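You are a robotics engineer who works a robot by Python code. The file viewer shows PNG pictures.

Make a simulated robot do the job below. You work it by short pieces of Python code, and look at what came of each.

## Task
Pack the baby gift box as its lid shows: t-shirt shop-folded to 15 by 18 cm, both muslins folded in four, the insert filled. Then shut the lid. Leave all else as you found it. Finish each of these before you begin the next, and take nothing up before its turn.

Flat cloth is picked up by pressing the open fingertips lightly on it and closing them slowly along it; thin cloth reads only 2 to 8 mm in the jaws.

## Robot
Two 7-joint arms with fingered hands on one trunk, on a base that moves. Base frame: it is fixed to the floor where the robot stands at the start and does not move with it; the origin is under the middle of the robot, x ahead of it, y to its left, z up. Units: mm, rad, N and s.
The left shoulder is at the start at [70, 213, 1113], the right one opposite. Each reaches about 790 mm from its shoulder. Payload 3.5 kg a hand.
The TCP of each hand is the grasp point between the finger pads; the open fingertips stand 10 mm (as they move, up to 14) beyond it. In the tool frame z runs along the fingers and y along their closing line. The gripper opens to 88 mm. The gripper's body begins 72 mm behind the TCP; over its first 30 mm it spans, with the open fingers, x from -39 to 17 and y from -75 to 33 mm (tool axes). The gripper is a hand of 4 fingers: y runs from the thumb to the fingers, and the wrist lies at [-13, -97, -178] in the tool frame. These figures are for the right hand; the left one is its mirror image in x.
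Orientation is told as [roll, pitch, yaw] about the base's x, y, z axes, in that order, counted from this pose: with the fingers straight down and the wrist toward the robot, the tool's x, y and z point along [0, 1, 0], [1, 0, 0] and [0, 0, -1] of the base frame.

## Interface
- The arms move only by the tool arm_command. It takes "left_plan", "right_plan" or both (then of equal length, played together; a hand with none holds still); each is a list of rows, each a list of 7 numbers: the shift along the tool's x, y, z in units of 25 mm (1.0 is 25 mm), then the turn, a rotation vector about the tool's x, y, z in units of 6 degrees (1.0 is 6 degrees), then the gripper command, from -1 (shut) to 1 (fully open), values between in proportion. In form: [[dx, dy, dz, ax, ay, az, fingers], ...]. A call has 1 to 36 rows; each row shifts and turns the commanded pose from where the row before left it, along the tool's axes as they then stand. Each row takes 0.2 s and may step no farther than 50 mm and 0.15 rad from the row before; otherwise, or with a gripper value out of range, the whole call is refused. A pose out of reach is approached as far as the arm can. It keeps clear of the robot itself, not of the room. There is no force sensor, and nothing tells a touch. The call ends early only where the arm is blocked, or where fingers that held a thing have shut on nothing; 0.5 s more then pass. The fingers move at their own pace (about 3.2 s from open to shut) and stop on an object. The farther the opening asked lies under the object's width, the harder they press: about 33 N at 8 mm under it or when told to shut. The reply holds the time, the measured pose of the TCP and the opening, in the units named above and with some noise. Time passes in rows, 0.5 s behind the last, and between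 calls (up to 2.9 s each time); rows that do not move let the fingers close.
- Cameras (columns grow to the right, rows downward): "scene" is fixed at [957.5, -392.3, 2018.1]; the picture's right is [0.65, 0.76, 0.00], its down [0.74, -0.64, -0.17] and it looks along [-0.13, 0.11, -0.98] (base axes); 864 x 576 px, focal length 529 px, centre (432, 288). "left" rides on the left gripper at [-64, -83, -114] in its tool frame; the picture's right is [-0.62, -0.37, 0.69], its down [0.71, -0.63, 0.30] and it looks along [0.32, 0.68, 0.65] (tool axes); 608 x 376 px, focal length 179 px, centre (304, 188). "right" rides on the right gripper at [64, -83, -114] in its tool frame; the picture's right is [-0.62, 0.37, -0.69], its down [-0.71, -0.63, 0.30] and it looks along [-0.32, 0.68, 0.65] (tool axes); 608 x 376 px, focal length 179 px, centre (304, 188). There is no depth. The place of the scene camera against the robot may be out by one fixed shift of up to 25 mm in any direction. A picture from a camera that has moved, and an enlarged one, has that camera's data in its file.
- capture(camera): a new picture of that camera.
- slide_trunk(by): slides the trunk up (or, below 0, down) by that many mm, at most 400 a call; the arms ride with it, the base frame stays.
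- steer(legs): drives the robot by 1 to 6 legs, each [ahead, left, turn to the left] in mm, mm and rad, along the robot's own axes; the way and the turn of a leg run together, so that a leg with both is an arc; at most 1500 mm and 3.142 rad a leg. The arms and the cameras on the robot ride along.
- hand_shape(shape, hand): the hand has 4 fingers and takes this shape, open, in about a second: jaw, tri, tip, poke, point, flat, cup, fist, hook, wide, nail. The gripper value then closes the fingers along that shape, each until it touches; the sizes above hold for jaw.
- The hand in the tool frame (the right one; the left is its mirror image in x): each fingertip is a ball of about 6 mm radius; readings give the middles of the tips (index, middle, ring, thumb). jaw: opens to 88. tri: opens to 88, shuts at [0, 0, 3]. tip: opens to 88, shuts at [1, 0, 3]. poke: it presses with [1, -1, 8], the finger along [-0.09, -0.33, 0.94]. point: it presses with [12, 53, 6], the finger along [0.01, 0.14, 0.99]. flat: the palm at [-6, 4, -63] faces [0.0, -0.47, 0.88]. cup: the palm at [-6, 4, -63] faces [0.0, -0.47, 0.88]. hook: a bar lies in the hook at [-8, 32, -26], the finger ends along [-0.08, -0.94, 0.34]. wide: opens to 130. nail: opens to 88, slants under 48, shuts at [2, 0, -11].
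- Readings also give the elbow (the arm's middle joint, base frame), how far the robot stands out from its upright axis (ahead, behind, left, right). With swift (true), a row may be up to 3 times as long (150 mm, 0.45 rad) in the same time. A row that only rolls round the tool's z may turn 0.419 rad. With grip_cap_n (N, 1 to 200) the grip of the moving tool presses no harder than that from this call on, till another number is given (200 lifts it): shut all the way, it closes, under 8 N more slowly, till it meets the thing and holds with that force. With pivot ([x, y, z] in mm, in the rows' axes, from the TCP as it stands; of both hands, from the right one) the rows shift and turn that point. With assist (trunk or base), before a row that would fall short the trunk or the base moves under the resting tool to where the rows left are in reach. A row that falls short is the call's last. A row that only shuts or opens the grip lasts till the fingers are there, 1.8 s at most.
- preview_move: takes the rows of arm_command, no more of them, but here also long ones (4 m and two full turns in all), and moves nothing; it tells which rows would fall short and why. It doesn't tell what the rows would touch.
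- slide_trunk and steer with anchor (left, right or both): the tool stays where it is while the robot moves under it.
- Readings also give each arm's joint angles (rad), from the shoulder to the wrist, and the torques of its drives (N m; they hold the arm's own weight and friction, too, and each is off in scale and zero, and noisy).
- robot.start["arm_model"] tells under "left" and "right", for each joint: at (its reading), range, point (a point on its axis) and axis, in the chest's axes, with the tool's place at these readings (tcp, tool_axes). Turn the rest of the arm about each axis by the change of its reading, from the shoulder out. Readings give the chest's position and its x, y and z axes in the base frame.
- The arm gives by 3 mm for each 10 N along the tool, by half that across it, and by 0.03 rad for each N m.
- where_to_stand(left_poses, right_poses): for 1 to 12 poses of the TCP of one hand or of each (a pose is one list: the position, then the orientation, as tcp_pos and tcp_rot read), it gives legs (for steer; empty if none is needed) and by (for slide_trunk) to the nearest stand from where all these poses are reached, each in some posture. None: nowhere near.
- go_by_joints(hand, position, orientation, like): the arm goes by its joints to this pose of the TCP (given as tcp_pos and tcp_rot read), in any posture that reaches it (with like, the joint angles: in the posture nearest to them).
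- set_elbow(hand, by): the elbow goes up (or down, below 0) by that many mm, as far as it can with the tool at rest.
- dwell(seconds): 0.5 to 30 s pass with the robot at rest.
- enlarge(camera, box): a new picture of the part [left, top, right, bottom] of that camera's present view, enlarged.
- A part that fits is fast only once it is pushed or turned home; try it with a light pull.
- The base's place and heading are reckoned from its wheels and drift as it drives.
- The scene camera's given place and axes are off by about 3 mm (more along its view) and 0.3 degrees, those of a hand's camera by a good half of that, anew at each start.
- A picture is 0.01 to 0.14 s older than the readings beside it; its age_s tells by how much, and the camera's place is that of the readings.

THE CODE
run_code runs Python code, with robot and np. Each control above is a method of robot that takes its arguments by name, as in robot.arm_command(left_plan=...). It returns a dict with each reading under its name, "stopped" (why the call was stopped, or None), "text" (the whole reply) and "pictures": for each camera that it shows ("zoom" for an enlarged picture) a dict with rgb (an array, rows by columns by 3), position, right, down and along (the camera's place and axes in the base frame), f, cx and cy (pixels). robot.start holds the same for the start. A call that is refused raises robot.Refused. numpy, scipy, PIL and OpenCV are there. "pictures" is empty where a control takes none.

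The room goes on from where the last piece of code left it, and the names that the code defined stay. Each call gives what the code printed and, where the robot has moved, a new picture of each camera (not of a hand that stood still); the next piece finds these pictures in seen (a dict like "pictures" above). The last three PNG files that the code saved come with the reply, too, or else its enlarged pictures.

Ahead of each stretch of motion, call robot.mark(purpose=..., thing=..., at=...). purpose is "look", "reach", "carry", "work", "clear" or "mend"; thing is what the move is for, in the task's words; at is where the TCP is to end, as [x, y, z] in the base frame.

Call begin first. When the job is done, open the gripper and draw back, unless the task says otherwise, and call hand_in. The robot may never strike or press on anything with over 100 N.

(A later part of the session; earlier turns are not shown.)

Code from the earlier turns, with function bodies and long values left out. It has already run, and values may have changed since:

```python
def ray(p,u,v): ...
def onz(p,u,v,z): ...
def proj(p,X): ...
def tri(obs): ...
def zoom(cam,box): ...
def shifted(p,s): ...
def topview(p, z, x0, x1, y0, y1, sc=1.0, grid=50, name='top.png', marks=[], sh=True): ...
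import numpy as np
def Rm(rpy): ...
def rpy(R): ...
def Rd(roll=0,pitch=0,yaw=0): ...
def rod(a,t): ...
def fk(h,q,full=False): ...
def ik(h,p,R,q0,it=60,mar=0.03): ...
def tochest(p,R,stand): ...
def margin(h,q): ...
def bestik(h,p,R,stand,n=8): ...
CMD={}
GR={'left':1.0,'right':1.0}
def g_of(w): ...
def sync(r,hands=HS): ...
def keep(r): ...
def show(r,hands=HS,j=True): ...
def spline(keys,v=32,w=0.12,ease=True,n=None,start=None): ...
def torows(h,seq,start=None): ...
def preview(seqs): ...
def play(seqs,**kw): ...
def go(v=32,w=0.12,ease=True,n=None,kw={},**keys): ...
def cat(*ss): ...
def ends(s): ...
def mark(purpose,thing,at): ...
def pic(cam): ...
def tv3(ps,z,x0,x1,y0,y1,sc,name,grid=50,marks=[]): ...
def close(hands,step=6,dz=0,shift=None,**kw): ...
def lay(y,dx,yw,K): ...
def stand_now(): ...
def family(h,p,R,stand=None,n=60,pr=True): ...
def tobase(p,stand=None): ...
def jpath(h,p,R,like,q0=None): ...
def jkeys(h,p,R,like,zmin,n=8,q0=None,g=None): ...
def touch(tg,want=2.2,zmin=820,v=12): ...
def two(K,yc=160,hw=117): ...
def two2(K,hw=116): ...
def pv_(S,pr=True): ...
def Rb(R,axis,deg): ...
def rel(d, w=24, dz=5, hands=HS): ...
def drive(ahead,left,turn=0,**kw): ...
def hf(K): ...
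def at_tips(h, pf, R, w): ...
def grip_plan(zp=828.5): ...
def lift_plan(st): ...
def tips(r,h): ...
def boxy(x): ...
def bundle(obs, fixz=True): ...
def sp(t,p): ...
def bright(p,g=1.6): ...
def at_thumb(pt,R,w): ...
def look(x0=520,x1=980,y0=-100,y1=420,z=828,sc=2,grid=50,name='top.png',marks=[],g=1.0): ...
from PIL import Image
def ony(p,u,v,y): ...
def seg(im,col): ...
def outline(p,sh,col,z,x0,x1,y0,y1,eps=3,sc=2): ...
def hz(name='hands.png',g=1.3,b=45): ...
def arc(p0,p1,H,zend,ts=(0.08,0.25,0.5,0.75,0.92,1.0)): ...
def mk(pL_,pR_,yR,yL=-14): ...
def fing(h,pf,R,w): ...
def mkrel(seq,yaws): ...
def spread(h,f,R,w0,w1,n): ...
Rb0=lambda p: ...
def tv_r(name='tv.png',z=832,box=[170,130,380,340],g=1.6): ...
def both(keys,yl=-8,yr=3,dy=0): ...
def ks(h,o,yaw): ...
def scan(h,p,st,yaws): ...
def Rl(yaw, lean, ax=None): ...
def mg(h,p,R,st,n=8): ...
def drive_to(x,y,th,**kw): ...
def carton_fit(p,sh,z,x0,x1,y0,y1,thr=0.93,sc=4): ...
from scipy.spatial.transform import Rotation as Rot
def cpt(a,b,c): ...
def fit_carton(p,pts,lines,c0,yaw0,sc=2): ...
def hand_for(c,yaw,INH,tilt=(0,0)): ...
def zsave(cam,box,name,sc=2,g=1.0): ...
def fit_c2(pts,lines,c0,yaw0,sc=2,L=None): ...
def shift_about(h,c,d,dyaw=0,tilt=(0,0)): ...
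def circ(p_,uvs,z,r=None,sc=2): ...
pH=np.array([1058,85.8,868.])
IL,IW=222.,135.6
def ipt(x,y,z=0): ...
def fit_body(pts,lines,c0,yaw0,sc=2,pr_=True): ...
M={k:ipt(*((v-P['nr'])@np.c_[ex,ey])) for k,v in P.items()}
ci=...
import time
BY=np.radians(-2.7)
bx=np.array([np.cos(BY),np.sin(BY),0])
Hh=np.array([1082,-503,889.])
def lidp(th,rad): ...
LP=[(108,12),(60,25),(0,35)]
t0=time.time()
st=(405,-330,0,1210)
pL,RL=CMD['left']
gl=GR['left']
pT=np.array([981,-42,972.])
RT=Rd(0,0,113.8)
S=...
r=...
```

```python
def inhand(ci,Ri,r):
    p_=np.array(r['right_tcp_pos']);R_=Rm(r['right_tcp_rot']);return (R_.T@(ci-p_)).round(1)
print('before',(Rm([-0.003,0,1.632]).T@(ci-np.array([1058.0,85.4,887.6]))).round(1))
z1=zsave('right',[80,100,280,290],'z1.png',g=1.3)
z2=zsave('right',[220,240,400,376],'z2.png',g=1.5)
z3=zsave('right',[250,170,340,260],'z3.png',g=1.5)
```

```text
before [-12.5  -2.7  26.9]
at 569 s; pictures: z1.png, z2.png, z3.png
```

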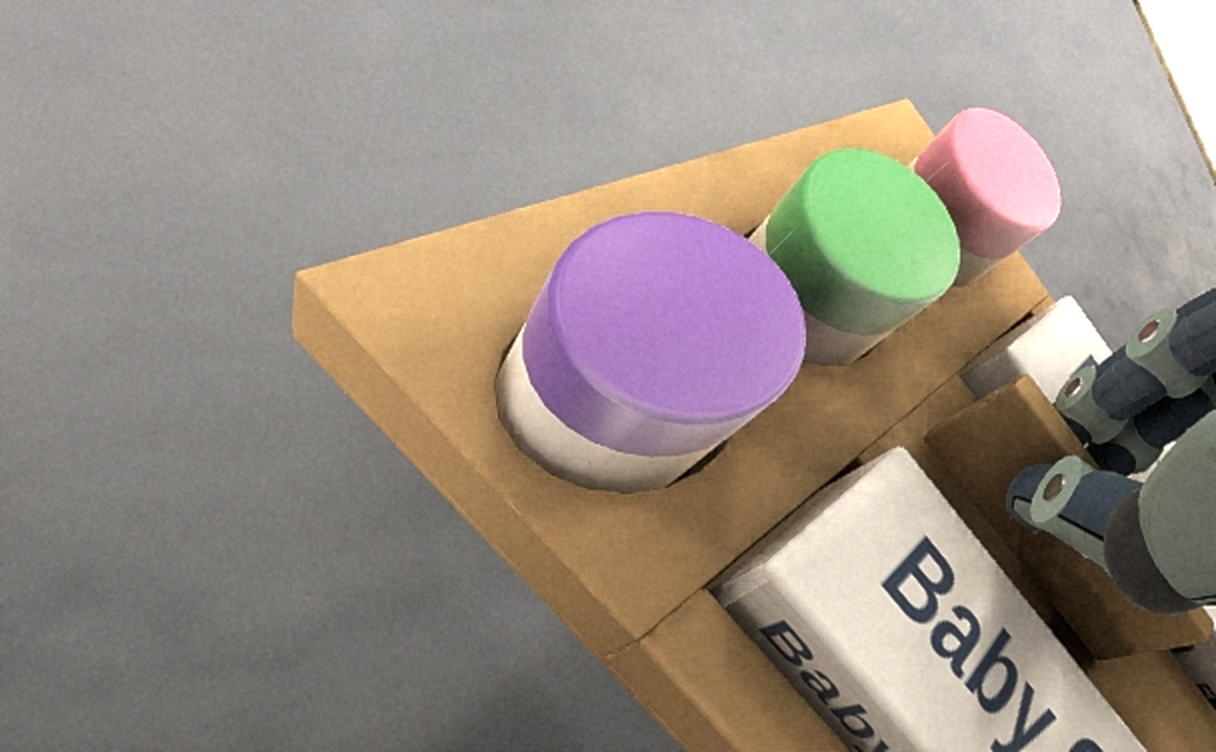

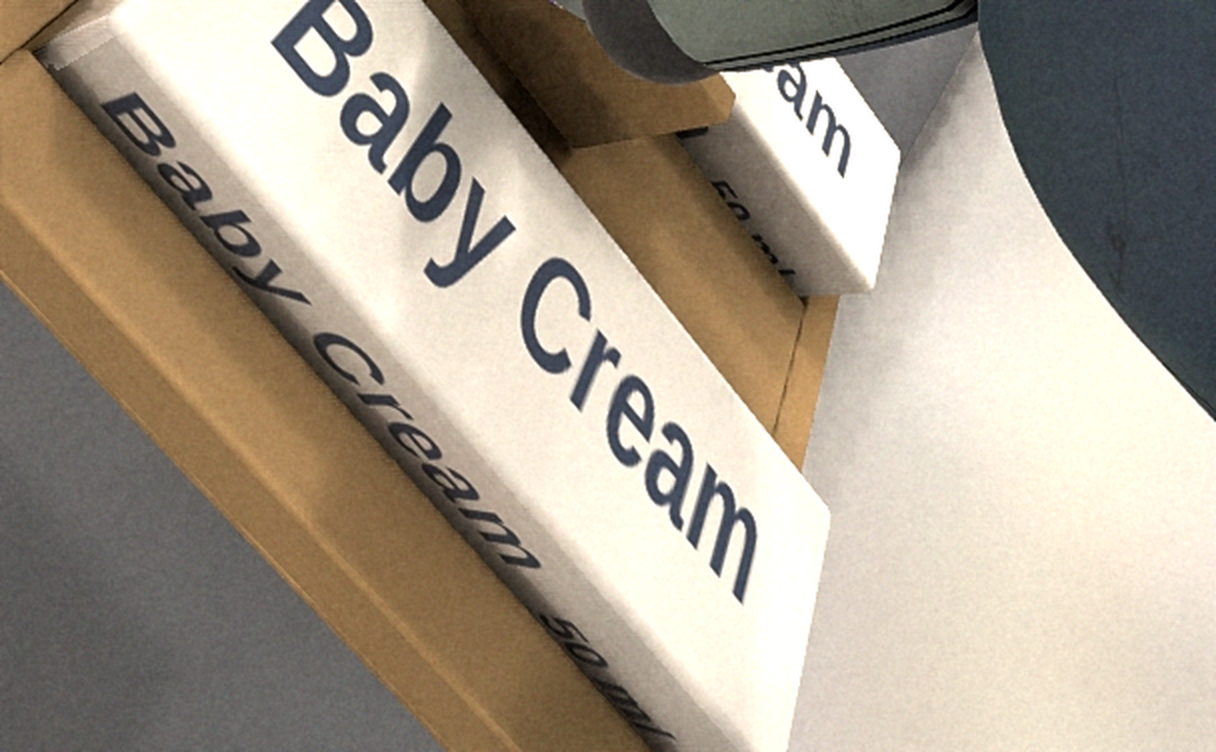

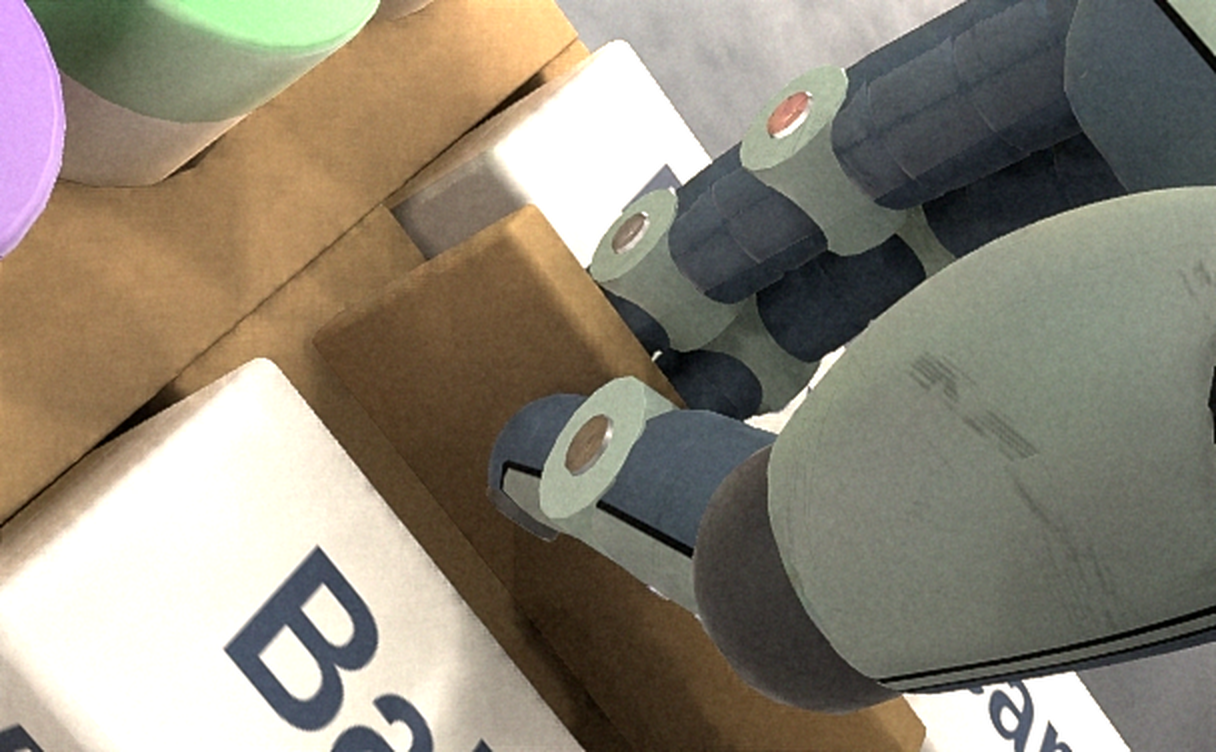

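```python
ci,Ri=fit_body([(z1,M['nr'],(295,272)),(z1,M['nl'],(907,97)),(z1,M['seam'],(637,640)),(z1,M['snr'],(706,587)),(z2,M['lfr'],(805,301))],[(z2,M['snr'],M['sfr'],(645,752))],(995,-42,945),14)
print(inhand(ci,Ri,r),np.degrees(r['right_tcp_rot']),Rot.from_matrix(Ri).as_euler('ZYX',degrees=True))
```

```text
res [-0.02  0.11  0.33 -0.01 -1.05 -0.45  0.73  0.4  -0.46  0.72  0.83]
c [994.1 -41.5 944.7] rpy [-3.79 -1.91 13.2 ]
[-12.5  -4.4  27.2] [ -0.11  -0.4  113.9 ] [13.2  -1.91 -3.79]
at 569 s; pictures: none, as the robot has not moved
```

```python
mark('carry','filled insert to the right compartment',[855,-590,972])
r=drive_to(405,-330,0.0)
print(r['stopped'],r['robot x, y, heading'],r['right_tcp_pos'],r['left_tcp_pos'],r['right_gripper_width'],tips(r,'right'),CMD['right'][0])
z1=zsave('right',[80,100,280,290],'z1.png',g=1.3)
z2=zsave('right',[220,240,400,376],'z2.png',g=1.5)
```

```text
leg -128 -363 -0.351
t 571.6 stopped None base [396.6, -336.8, -0.002] chest z 1209.8
  left [ 915.9 -258.1  975.5] [  0.1   0.  -30.4] w 42.5 err [0. 0. 0.] 0.0
  right [ 849.  -598.7  971.7] [ 0.   0.1 93.5] w 0.5 err [0. 0. 0.] 0.0
None [396.6, -336.8, -0.002] [849.0, -598.7, 971.7] [915.9, -258.1, 975.5] 0.5 [[ 843.7 -592.2  967.4]
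 [ 858.3 -592.7  969.8]
 [ 870.5 -593.   972.8]
 [ 847.9 -604.2  971.3]] [ 849.  -598.7  971.7]
at 572 s; pictures: scene, right, left, z1.png, z2.png
```

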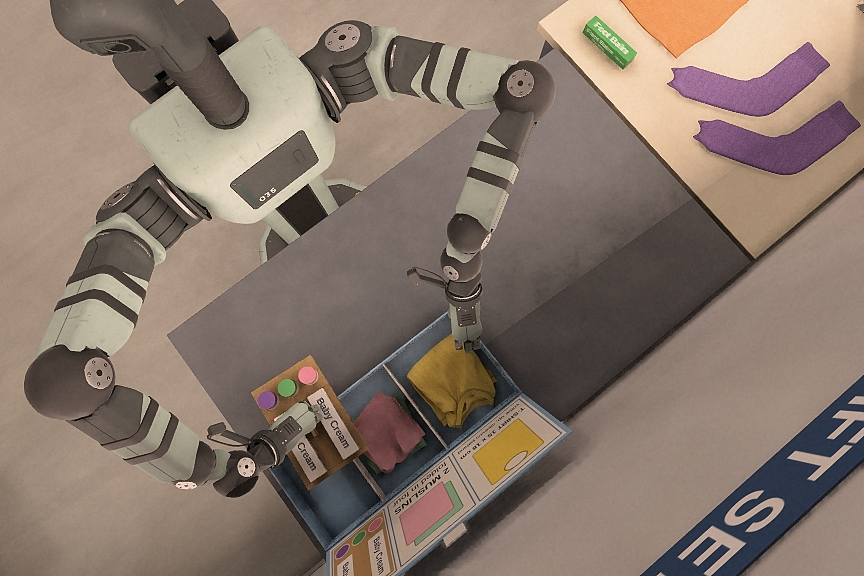

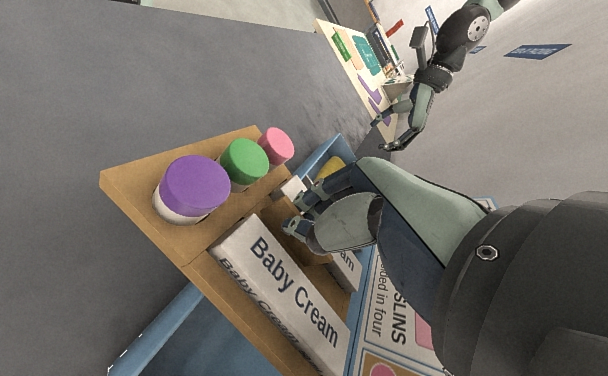

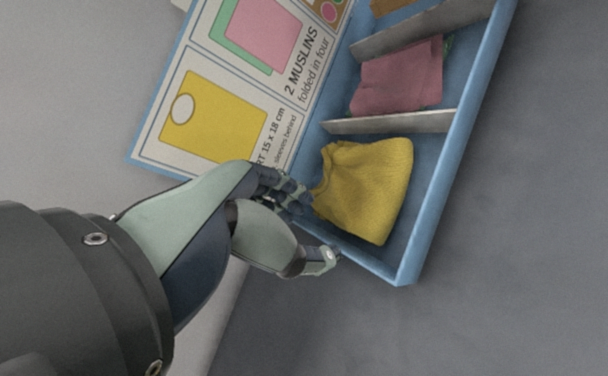

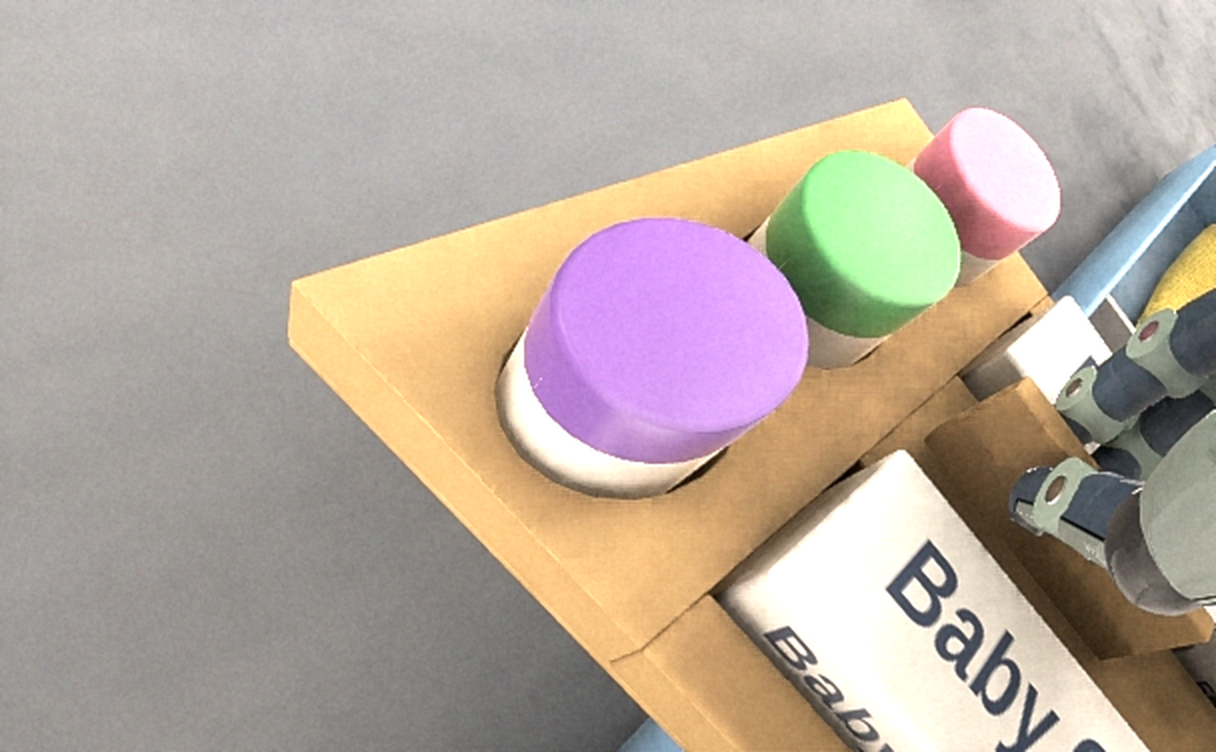

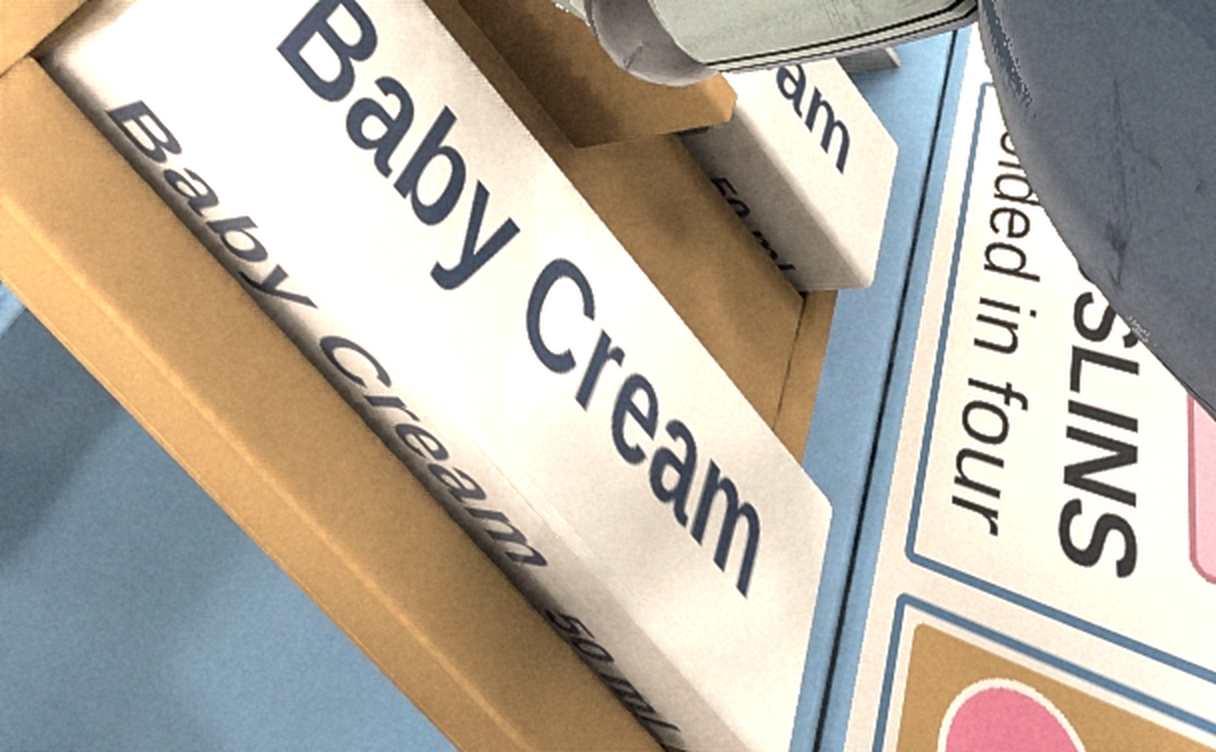

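```python
ci,Ri=fit_body([(z1,M['nr'],(292,282)),(z1,M['nl'],(905,97)),(z1,M['seam'],(643,647)),(z1,M['snr'],(711,594)),(z2,M['lfr'],(804,296))],[(z2,M['snr'],M['sfr'],(661,752))],(860,-600,945),-7)
print(inhand(ci,Ri,r),np.degrees(r['right_tcp_rot']))
a=look(720,1010,-720,-500,z=945,sc=4,grid=10,g=1.2)
pr=pic('right');topview(bright(pr,1.0),887,800,1120,-780,-500,3,grid=10,name='t.png',sh=False)
```

```text
res [ 0.11  0.    0.13 -0.08 -1.04 -0.18  0.72  0.29 -0.33  0.52  0.65]
c [ 862.4 -602.1  944.2] rpy [-4.55 -1.54 -6.47]
[-13.2  -4.1  27.5] [ 0.    0.11 93.51]
at 572 s; pictures: top.png, t.png
```

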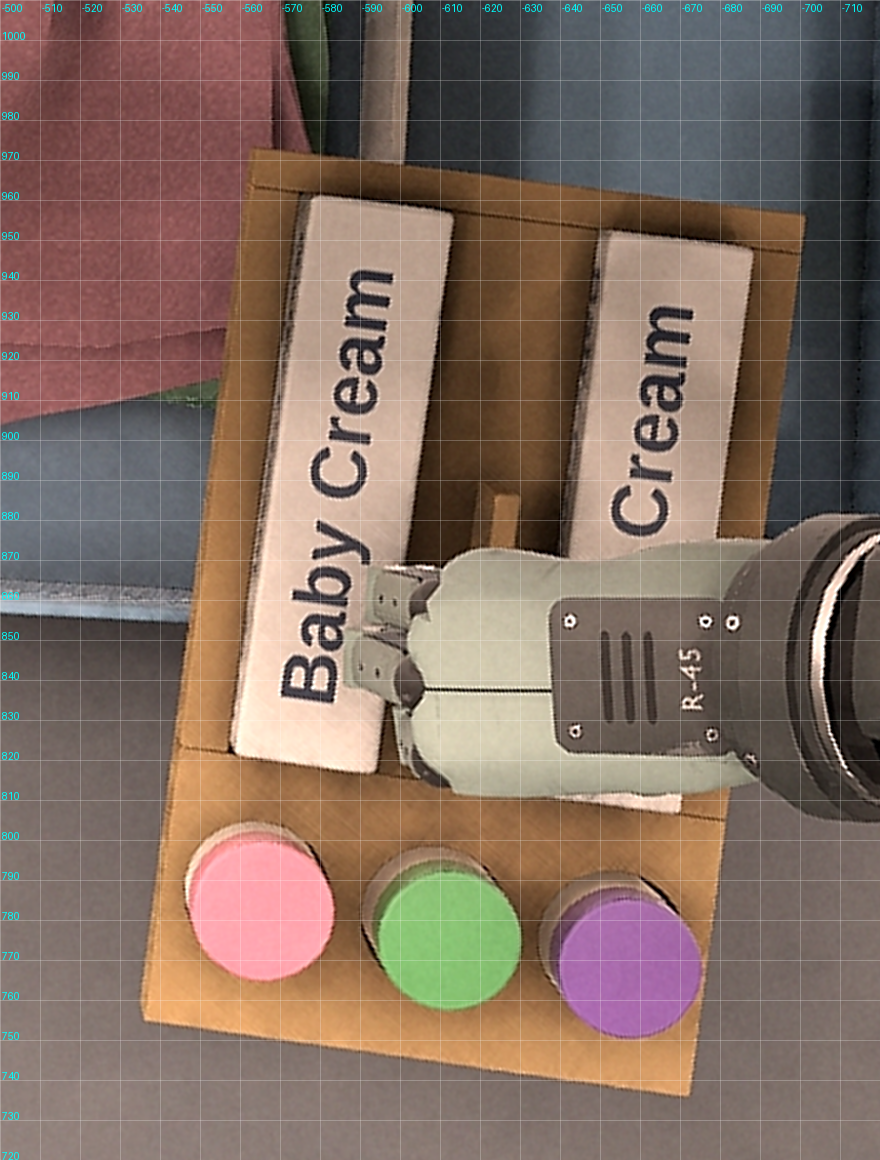

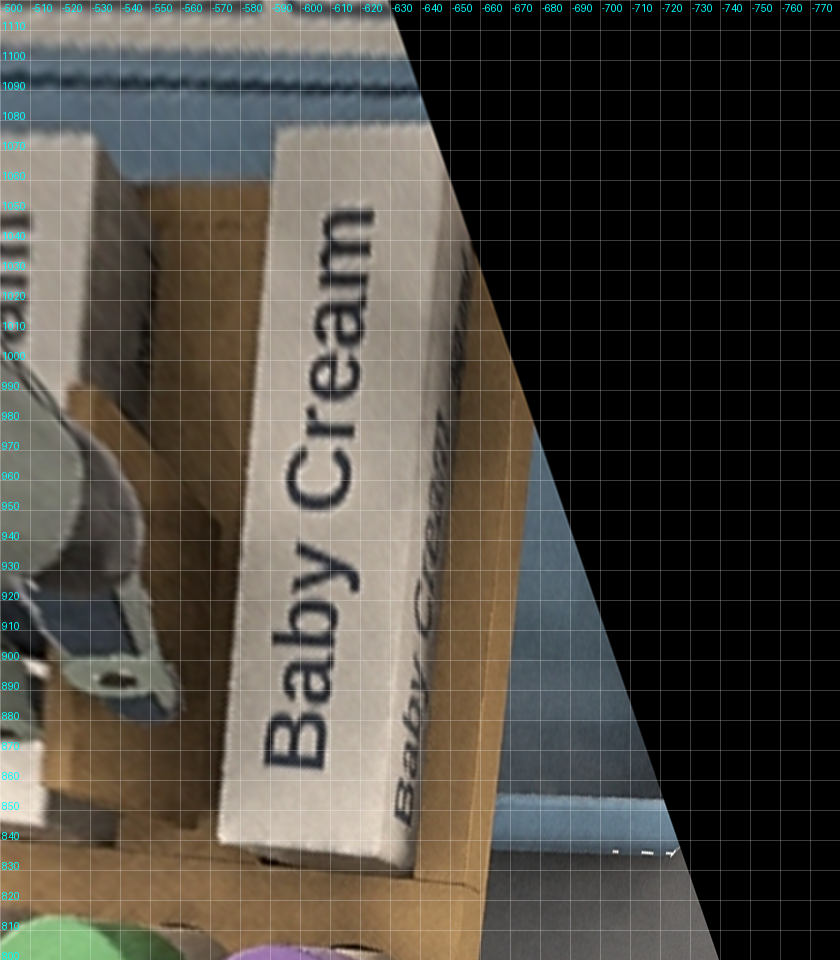

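```python
def hand_to(ci,Ri,ct,Rt,h='right'):
    p0,R0=CMD[h];dR=Rt@Ri.T;return np.array(ct,float)+dR@(p0-ci),dR@R0
Rz=lambda a:Rot.from_euler('z',a,degrees=True).as_matrix()
p,R=hand_to(ci,Ri,(966.5,-666,915),Rz(-1.9));print(p,rpy(R))
p0,R0=CMD['right']
mark('carry','filled insert into the right compartment',p)
Rmid=rod(*(lambda v:(v/np.linalg.norm(v),0.75*np.linalg.norm(v)))(Rot.from_matrix(R@R0.T).as_rotvec()))@R0
S=spline(dict(right=[(p0*0.25+p*0.75+[0,0,12],Rmid,-1),(p,R,-1)]),v=14,w=0.05)
if pv_(S): r=play(S)
print(r['right_tcp_pos'],r['right_gripper_width'],r['stopped'])
z1=zsave('right',[60,100,280,290],'z1.png',g=1.1)
z2=zsave('right',[200,240,400,376],'z2.png',g=1.2)
a=look(825,1095,-785,-585,z=895,sc=4.5,grid=10,g=1.3)
```

```text
[ 953.53 -665.94  942.9 ] [ 0.01 -0.08  1.71]
11 rows: every row is in reach
[955.0, -664.1, 942.9] 0.4 None
at 575 s; pictures: scene, right, z1.png, z2.png, top.png
```

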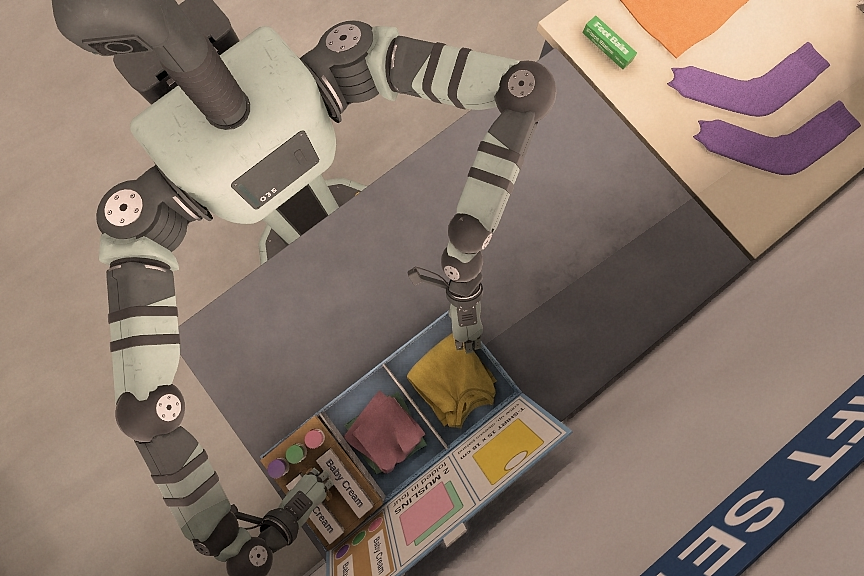

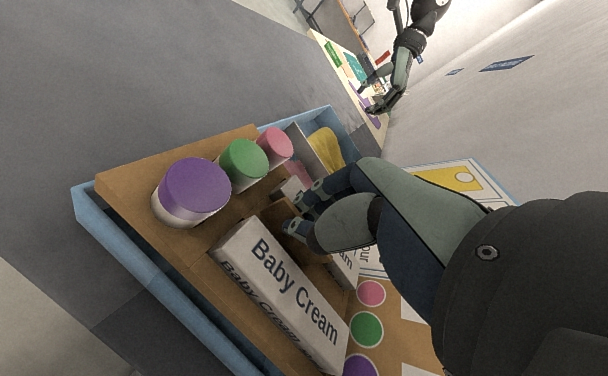

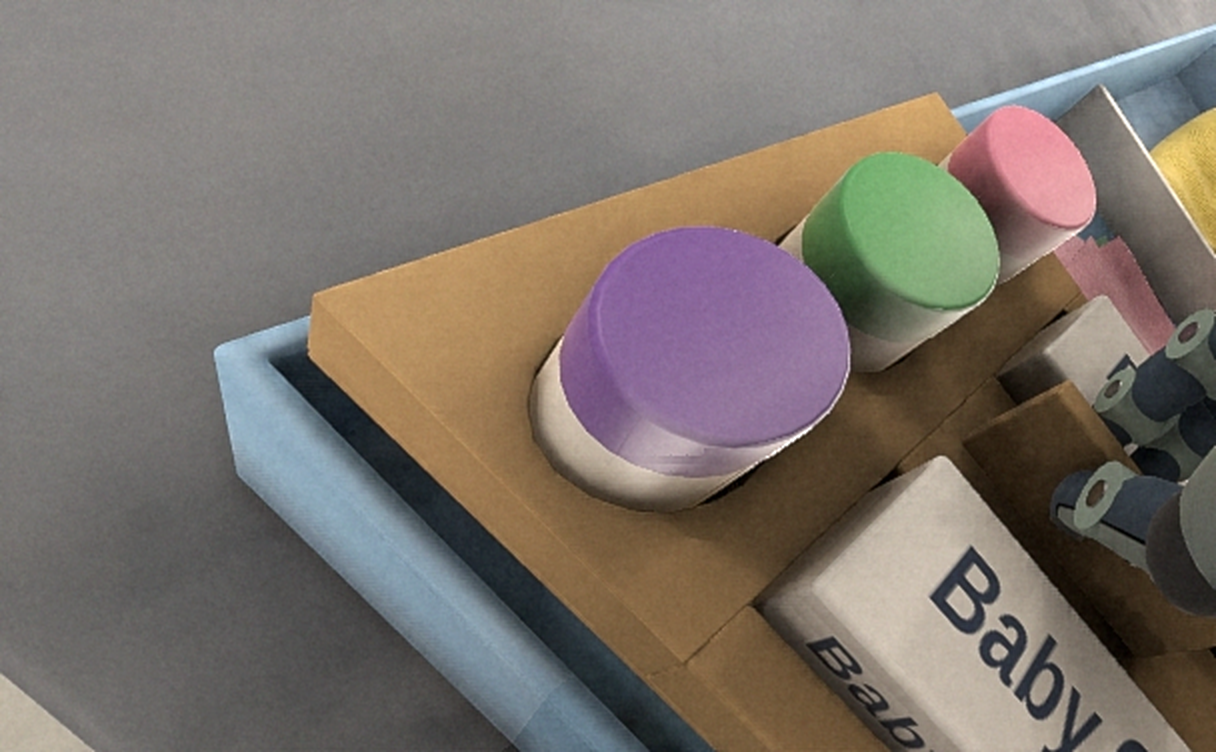

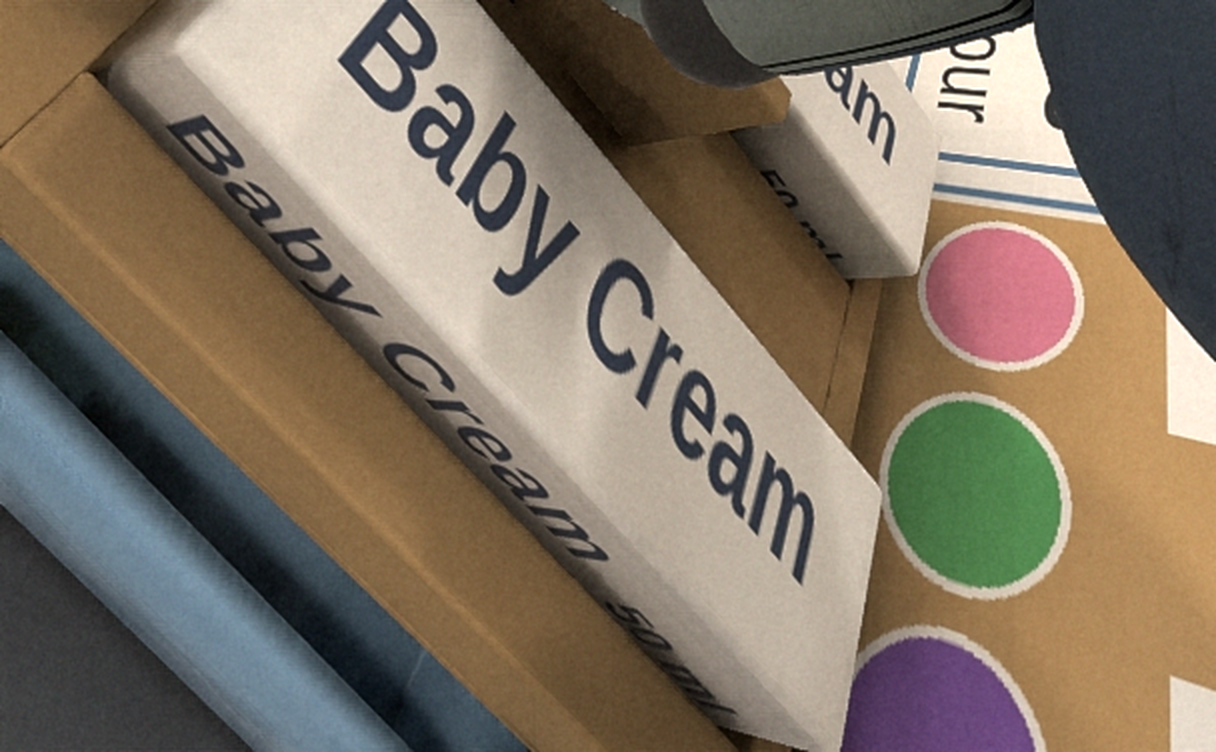

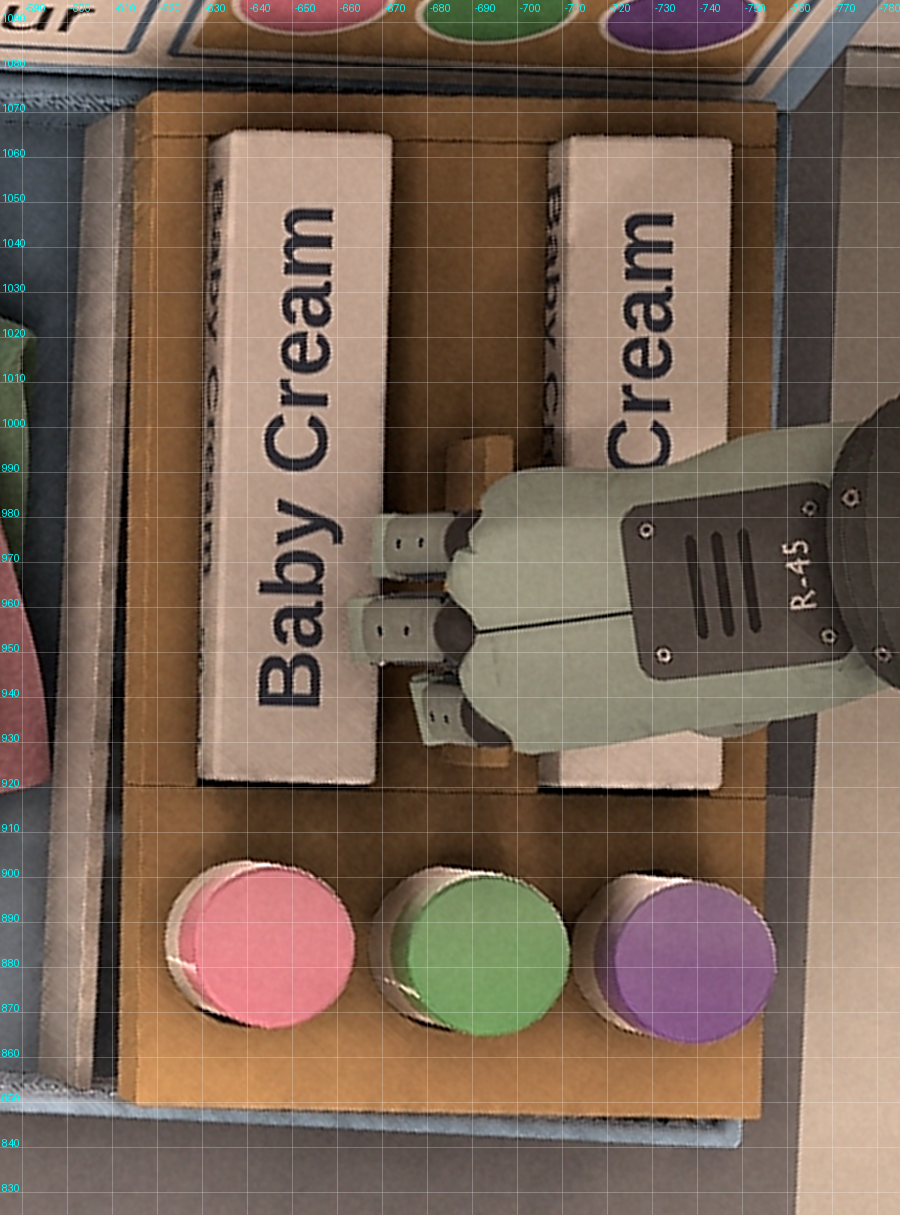

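```python
M2=dict(nr=ipt(0,0),nl=ipt(0,IW),seam=ipt(70.5,0),snr=ipt(70.8,12.7),lfr=ipt(213,86.3),sfr=ipt(213,12.7),nrb=ipt(0,0,-20),frb=ipt(IL,0,-20))
ci,Ri=fit_body([(z1,M2['nr'],(313,293)),(z1,M2['nl'],(937,91)),(z1,M2['seam'],(686,662)),(z1,M2['snr'],(753,605)),(z2,M2['lfr'],(850,284)),(z1,M2['nrb'],(307,357))],[(z2,M2['snr'],M2['sfr'],(737,752)),(z2,M2['nrb'],M2['frb'],(529,752))],(966,-666,915),-2)
for k in ('nrb','frb'): print(k,(ci+Ri@M2[k]).round(1))
print('box foot',onz(z1,236/2,475/2,821.5))
for z in (884,887,890):
    A=onz(z1,213/2,346/2,z);B=onz(z1,267/2,357/2,z);C=onz(z2,412/2,752/2,z);D=onz(z1,1216/2,24/2,z)
    print(z,'outer corner',A.round(1),'inner',B.round(1),'inner edge far',C.round(1),'yaw',np.degrees(np.arctan2(*(C-B)[1::-1])).round(2),'front yaw',(np.degrees(np.arctan2(*(D-A)[1::-1]))-90).round(2))
E=onz(z2,0,505/2,821.5);F=onz(z2,250/2,752/2,821.5);G=onz(z1,236/2,475/2,821.5);print(np.degrees(np.arctan2(*(F-G)[1::-1])))
```

```text
res [-0.09  0.74 -0.33  0.3  -0.46  0.92 -0.04 -0.3  -0.23  1.05  0.27 -1.55  0.61  0.6 ]
c [ 967.4 -664.8  915.6] rpy [-1.06  0.13 -0.67]
nrb [ 855.5 -731.6  897.2]
frb [1077.5 -734.2  896.6]
box foot [ 848.88 -738.5   821.5 ]
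884 outer corner [ 845.5 -736.4  884. ] inner [ 849.9 -733.   884. ] inner edge far [1037.8 -741.   884. ] yaw -2.46 front yaw -2.55
887 outer corner [ 846.6 -736.9  887. ] inner [ 850.9 -733.5  887. ] inner edge far [1035.4 -741.5  887. ] yaw -2.46 front yaw -2.55
890 outer corner [ 847.6 -737.4  890. ] inner [ 851.9 -734.1  890. ] inner edge far [1033.  -741.9  890. ] yaw -2.46 front yaw -2.55
-2.4385760548944724
at 575 s; pictures: none, as the robot has not moved
```

```python
p,R=shift_about('right',ci,(-1.8,-3.4,-4),-1.8,(0.8,0))
mark('carry','filled insert into the right compartment',p)
r=go(n=3,right=[(p,R,-1)])
print(p,r['right_tcp_pos'],np.degrees(r['right_tcp_rot']),np.degrees(rpy(R)),r['right_gripper_width'],r['stopped'])
z1=zsave('right',[60,100,280,290],'z1.png',g=1.1)
a1=look(835,875,-765,-595,z=889,sc=8,grid=5,g=1.3,name='c1.png')
a2=look(1050,1090,-775,-605,z=889,sc=8,grid=5,g=1.5,name='c2.png')
Image.fromarray(np.vstack([np.array(Image.open('c2.png')),np.array(Image.open('c1.png'))])).save('c.png')
z2=zsave('right',[200,240,400,376],'z2.png',g=1.2)
Image.open('z1.png').save('z1b.png')
```

```text
[ 951.69 -669.28  938.88] [952.5, -667.4, 939.1] [ 0.8  -5.27 96.37] [ 0.61 -5.43 96.31] 0.4 None
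at 576 s; pictures: scene, right, c.png, z2.png, z1b.png
```

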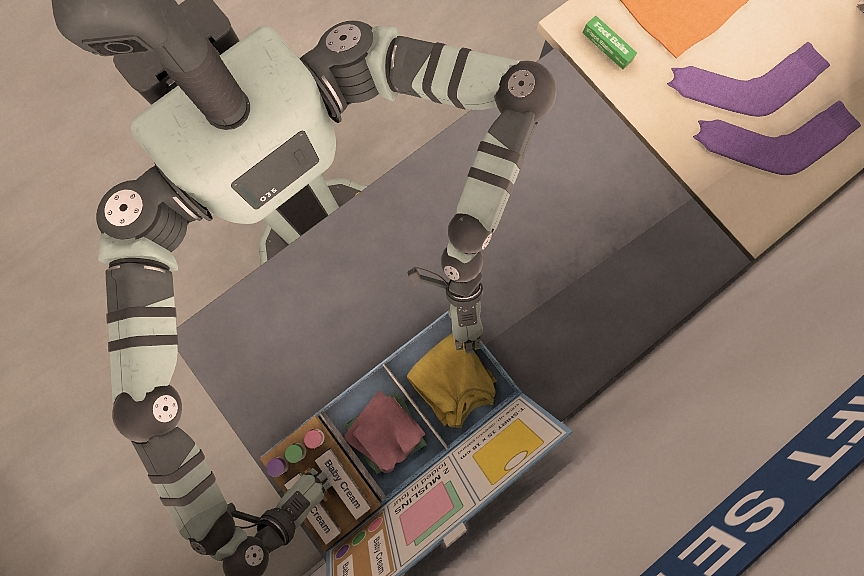

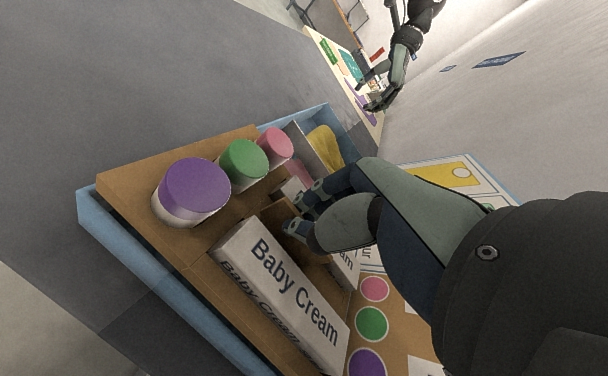

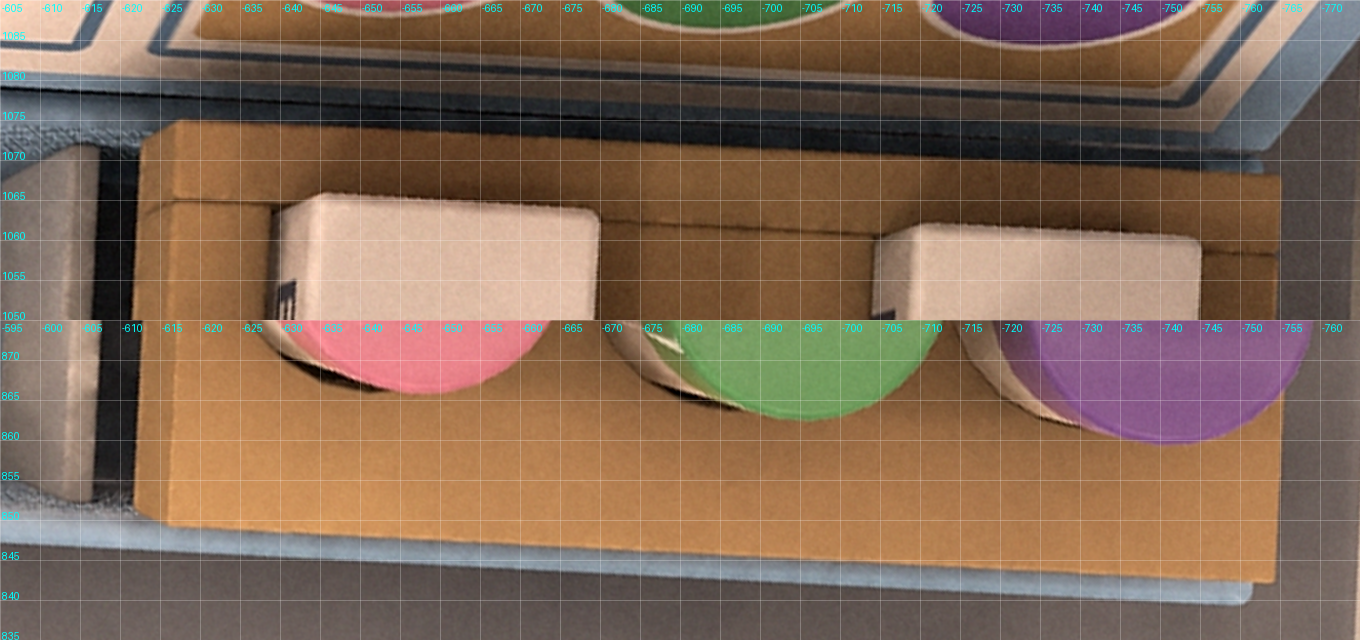

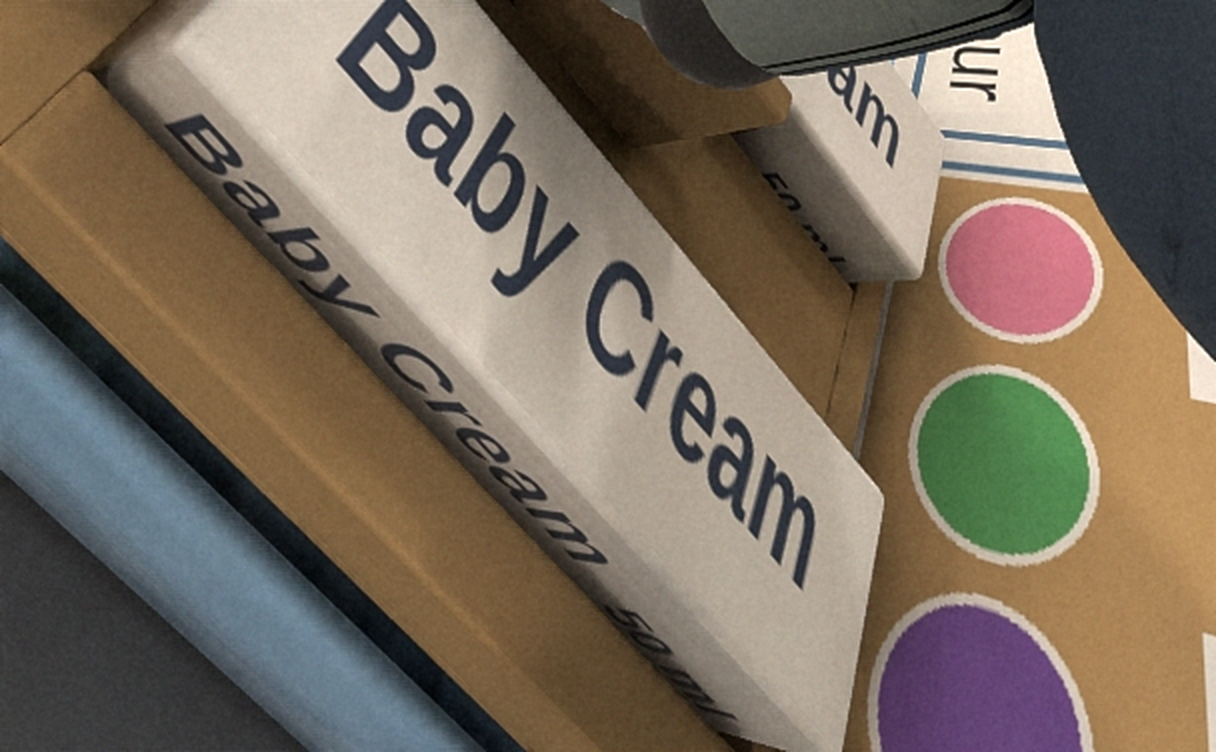

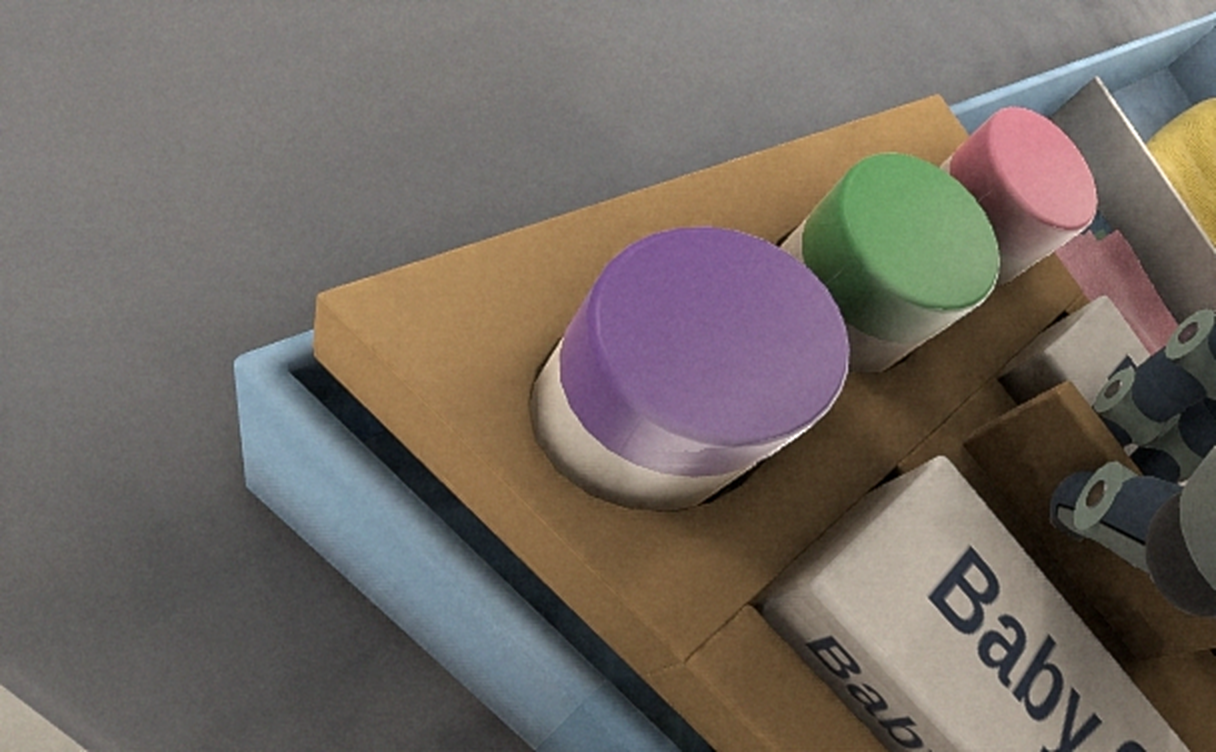

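```python
print(onz(z1,314/2,356/2,892.5).round(1),onz(z1,288/2,370/2,889).round(1),onz(z2,527/2,752/2,892.5).round(1),onz(z2,483/2,752/2,889).round(1))
p,R=CMD['right'];p=p+[0,-0.4,-14]
mark('carry','filled insert into the right compartment',p+[0,0,-52])
prA=pic('right')
r=go(n=5,right=[(p,R,-1)])
print(p,r['right_tcp_pos'],np.degrees(r['right_tcp_rot']),r['right_gripper_width'],r['stopped'],r['right_joint torques'])
z1=zsave('right',[60,100,280,290],'z1.png',g=1.1)
a=look(825,1095,-785,-585,z=889,sc=4.5,grid=10,g=1.3)
```

```text
[ 852.6 -731.7  892.5] [ 852.  -734.2  889. ] [1042.6 -739.5  892.5] [1037.8 -742.1  889. ]
[ 951.69 -669.68  924.88] [952.7, -667.9, 924.9] [ 0.8  -5.27 96.37] 0.4 None [16.29, -0.34, 3.08, -4.42, -0.73, -0.21, 0.06]
at 578 s; pictures: scene, right, z1.png, top.png
```

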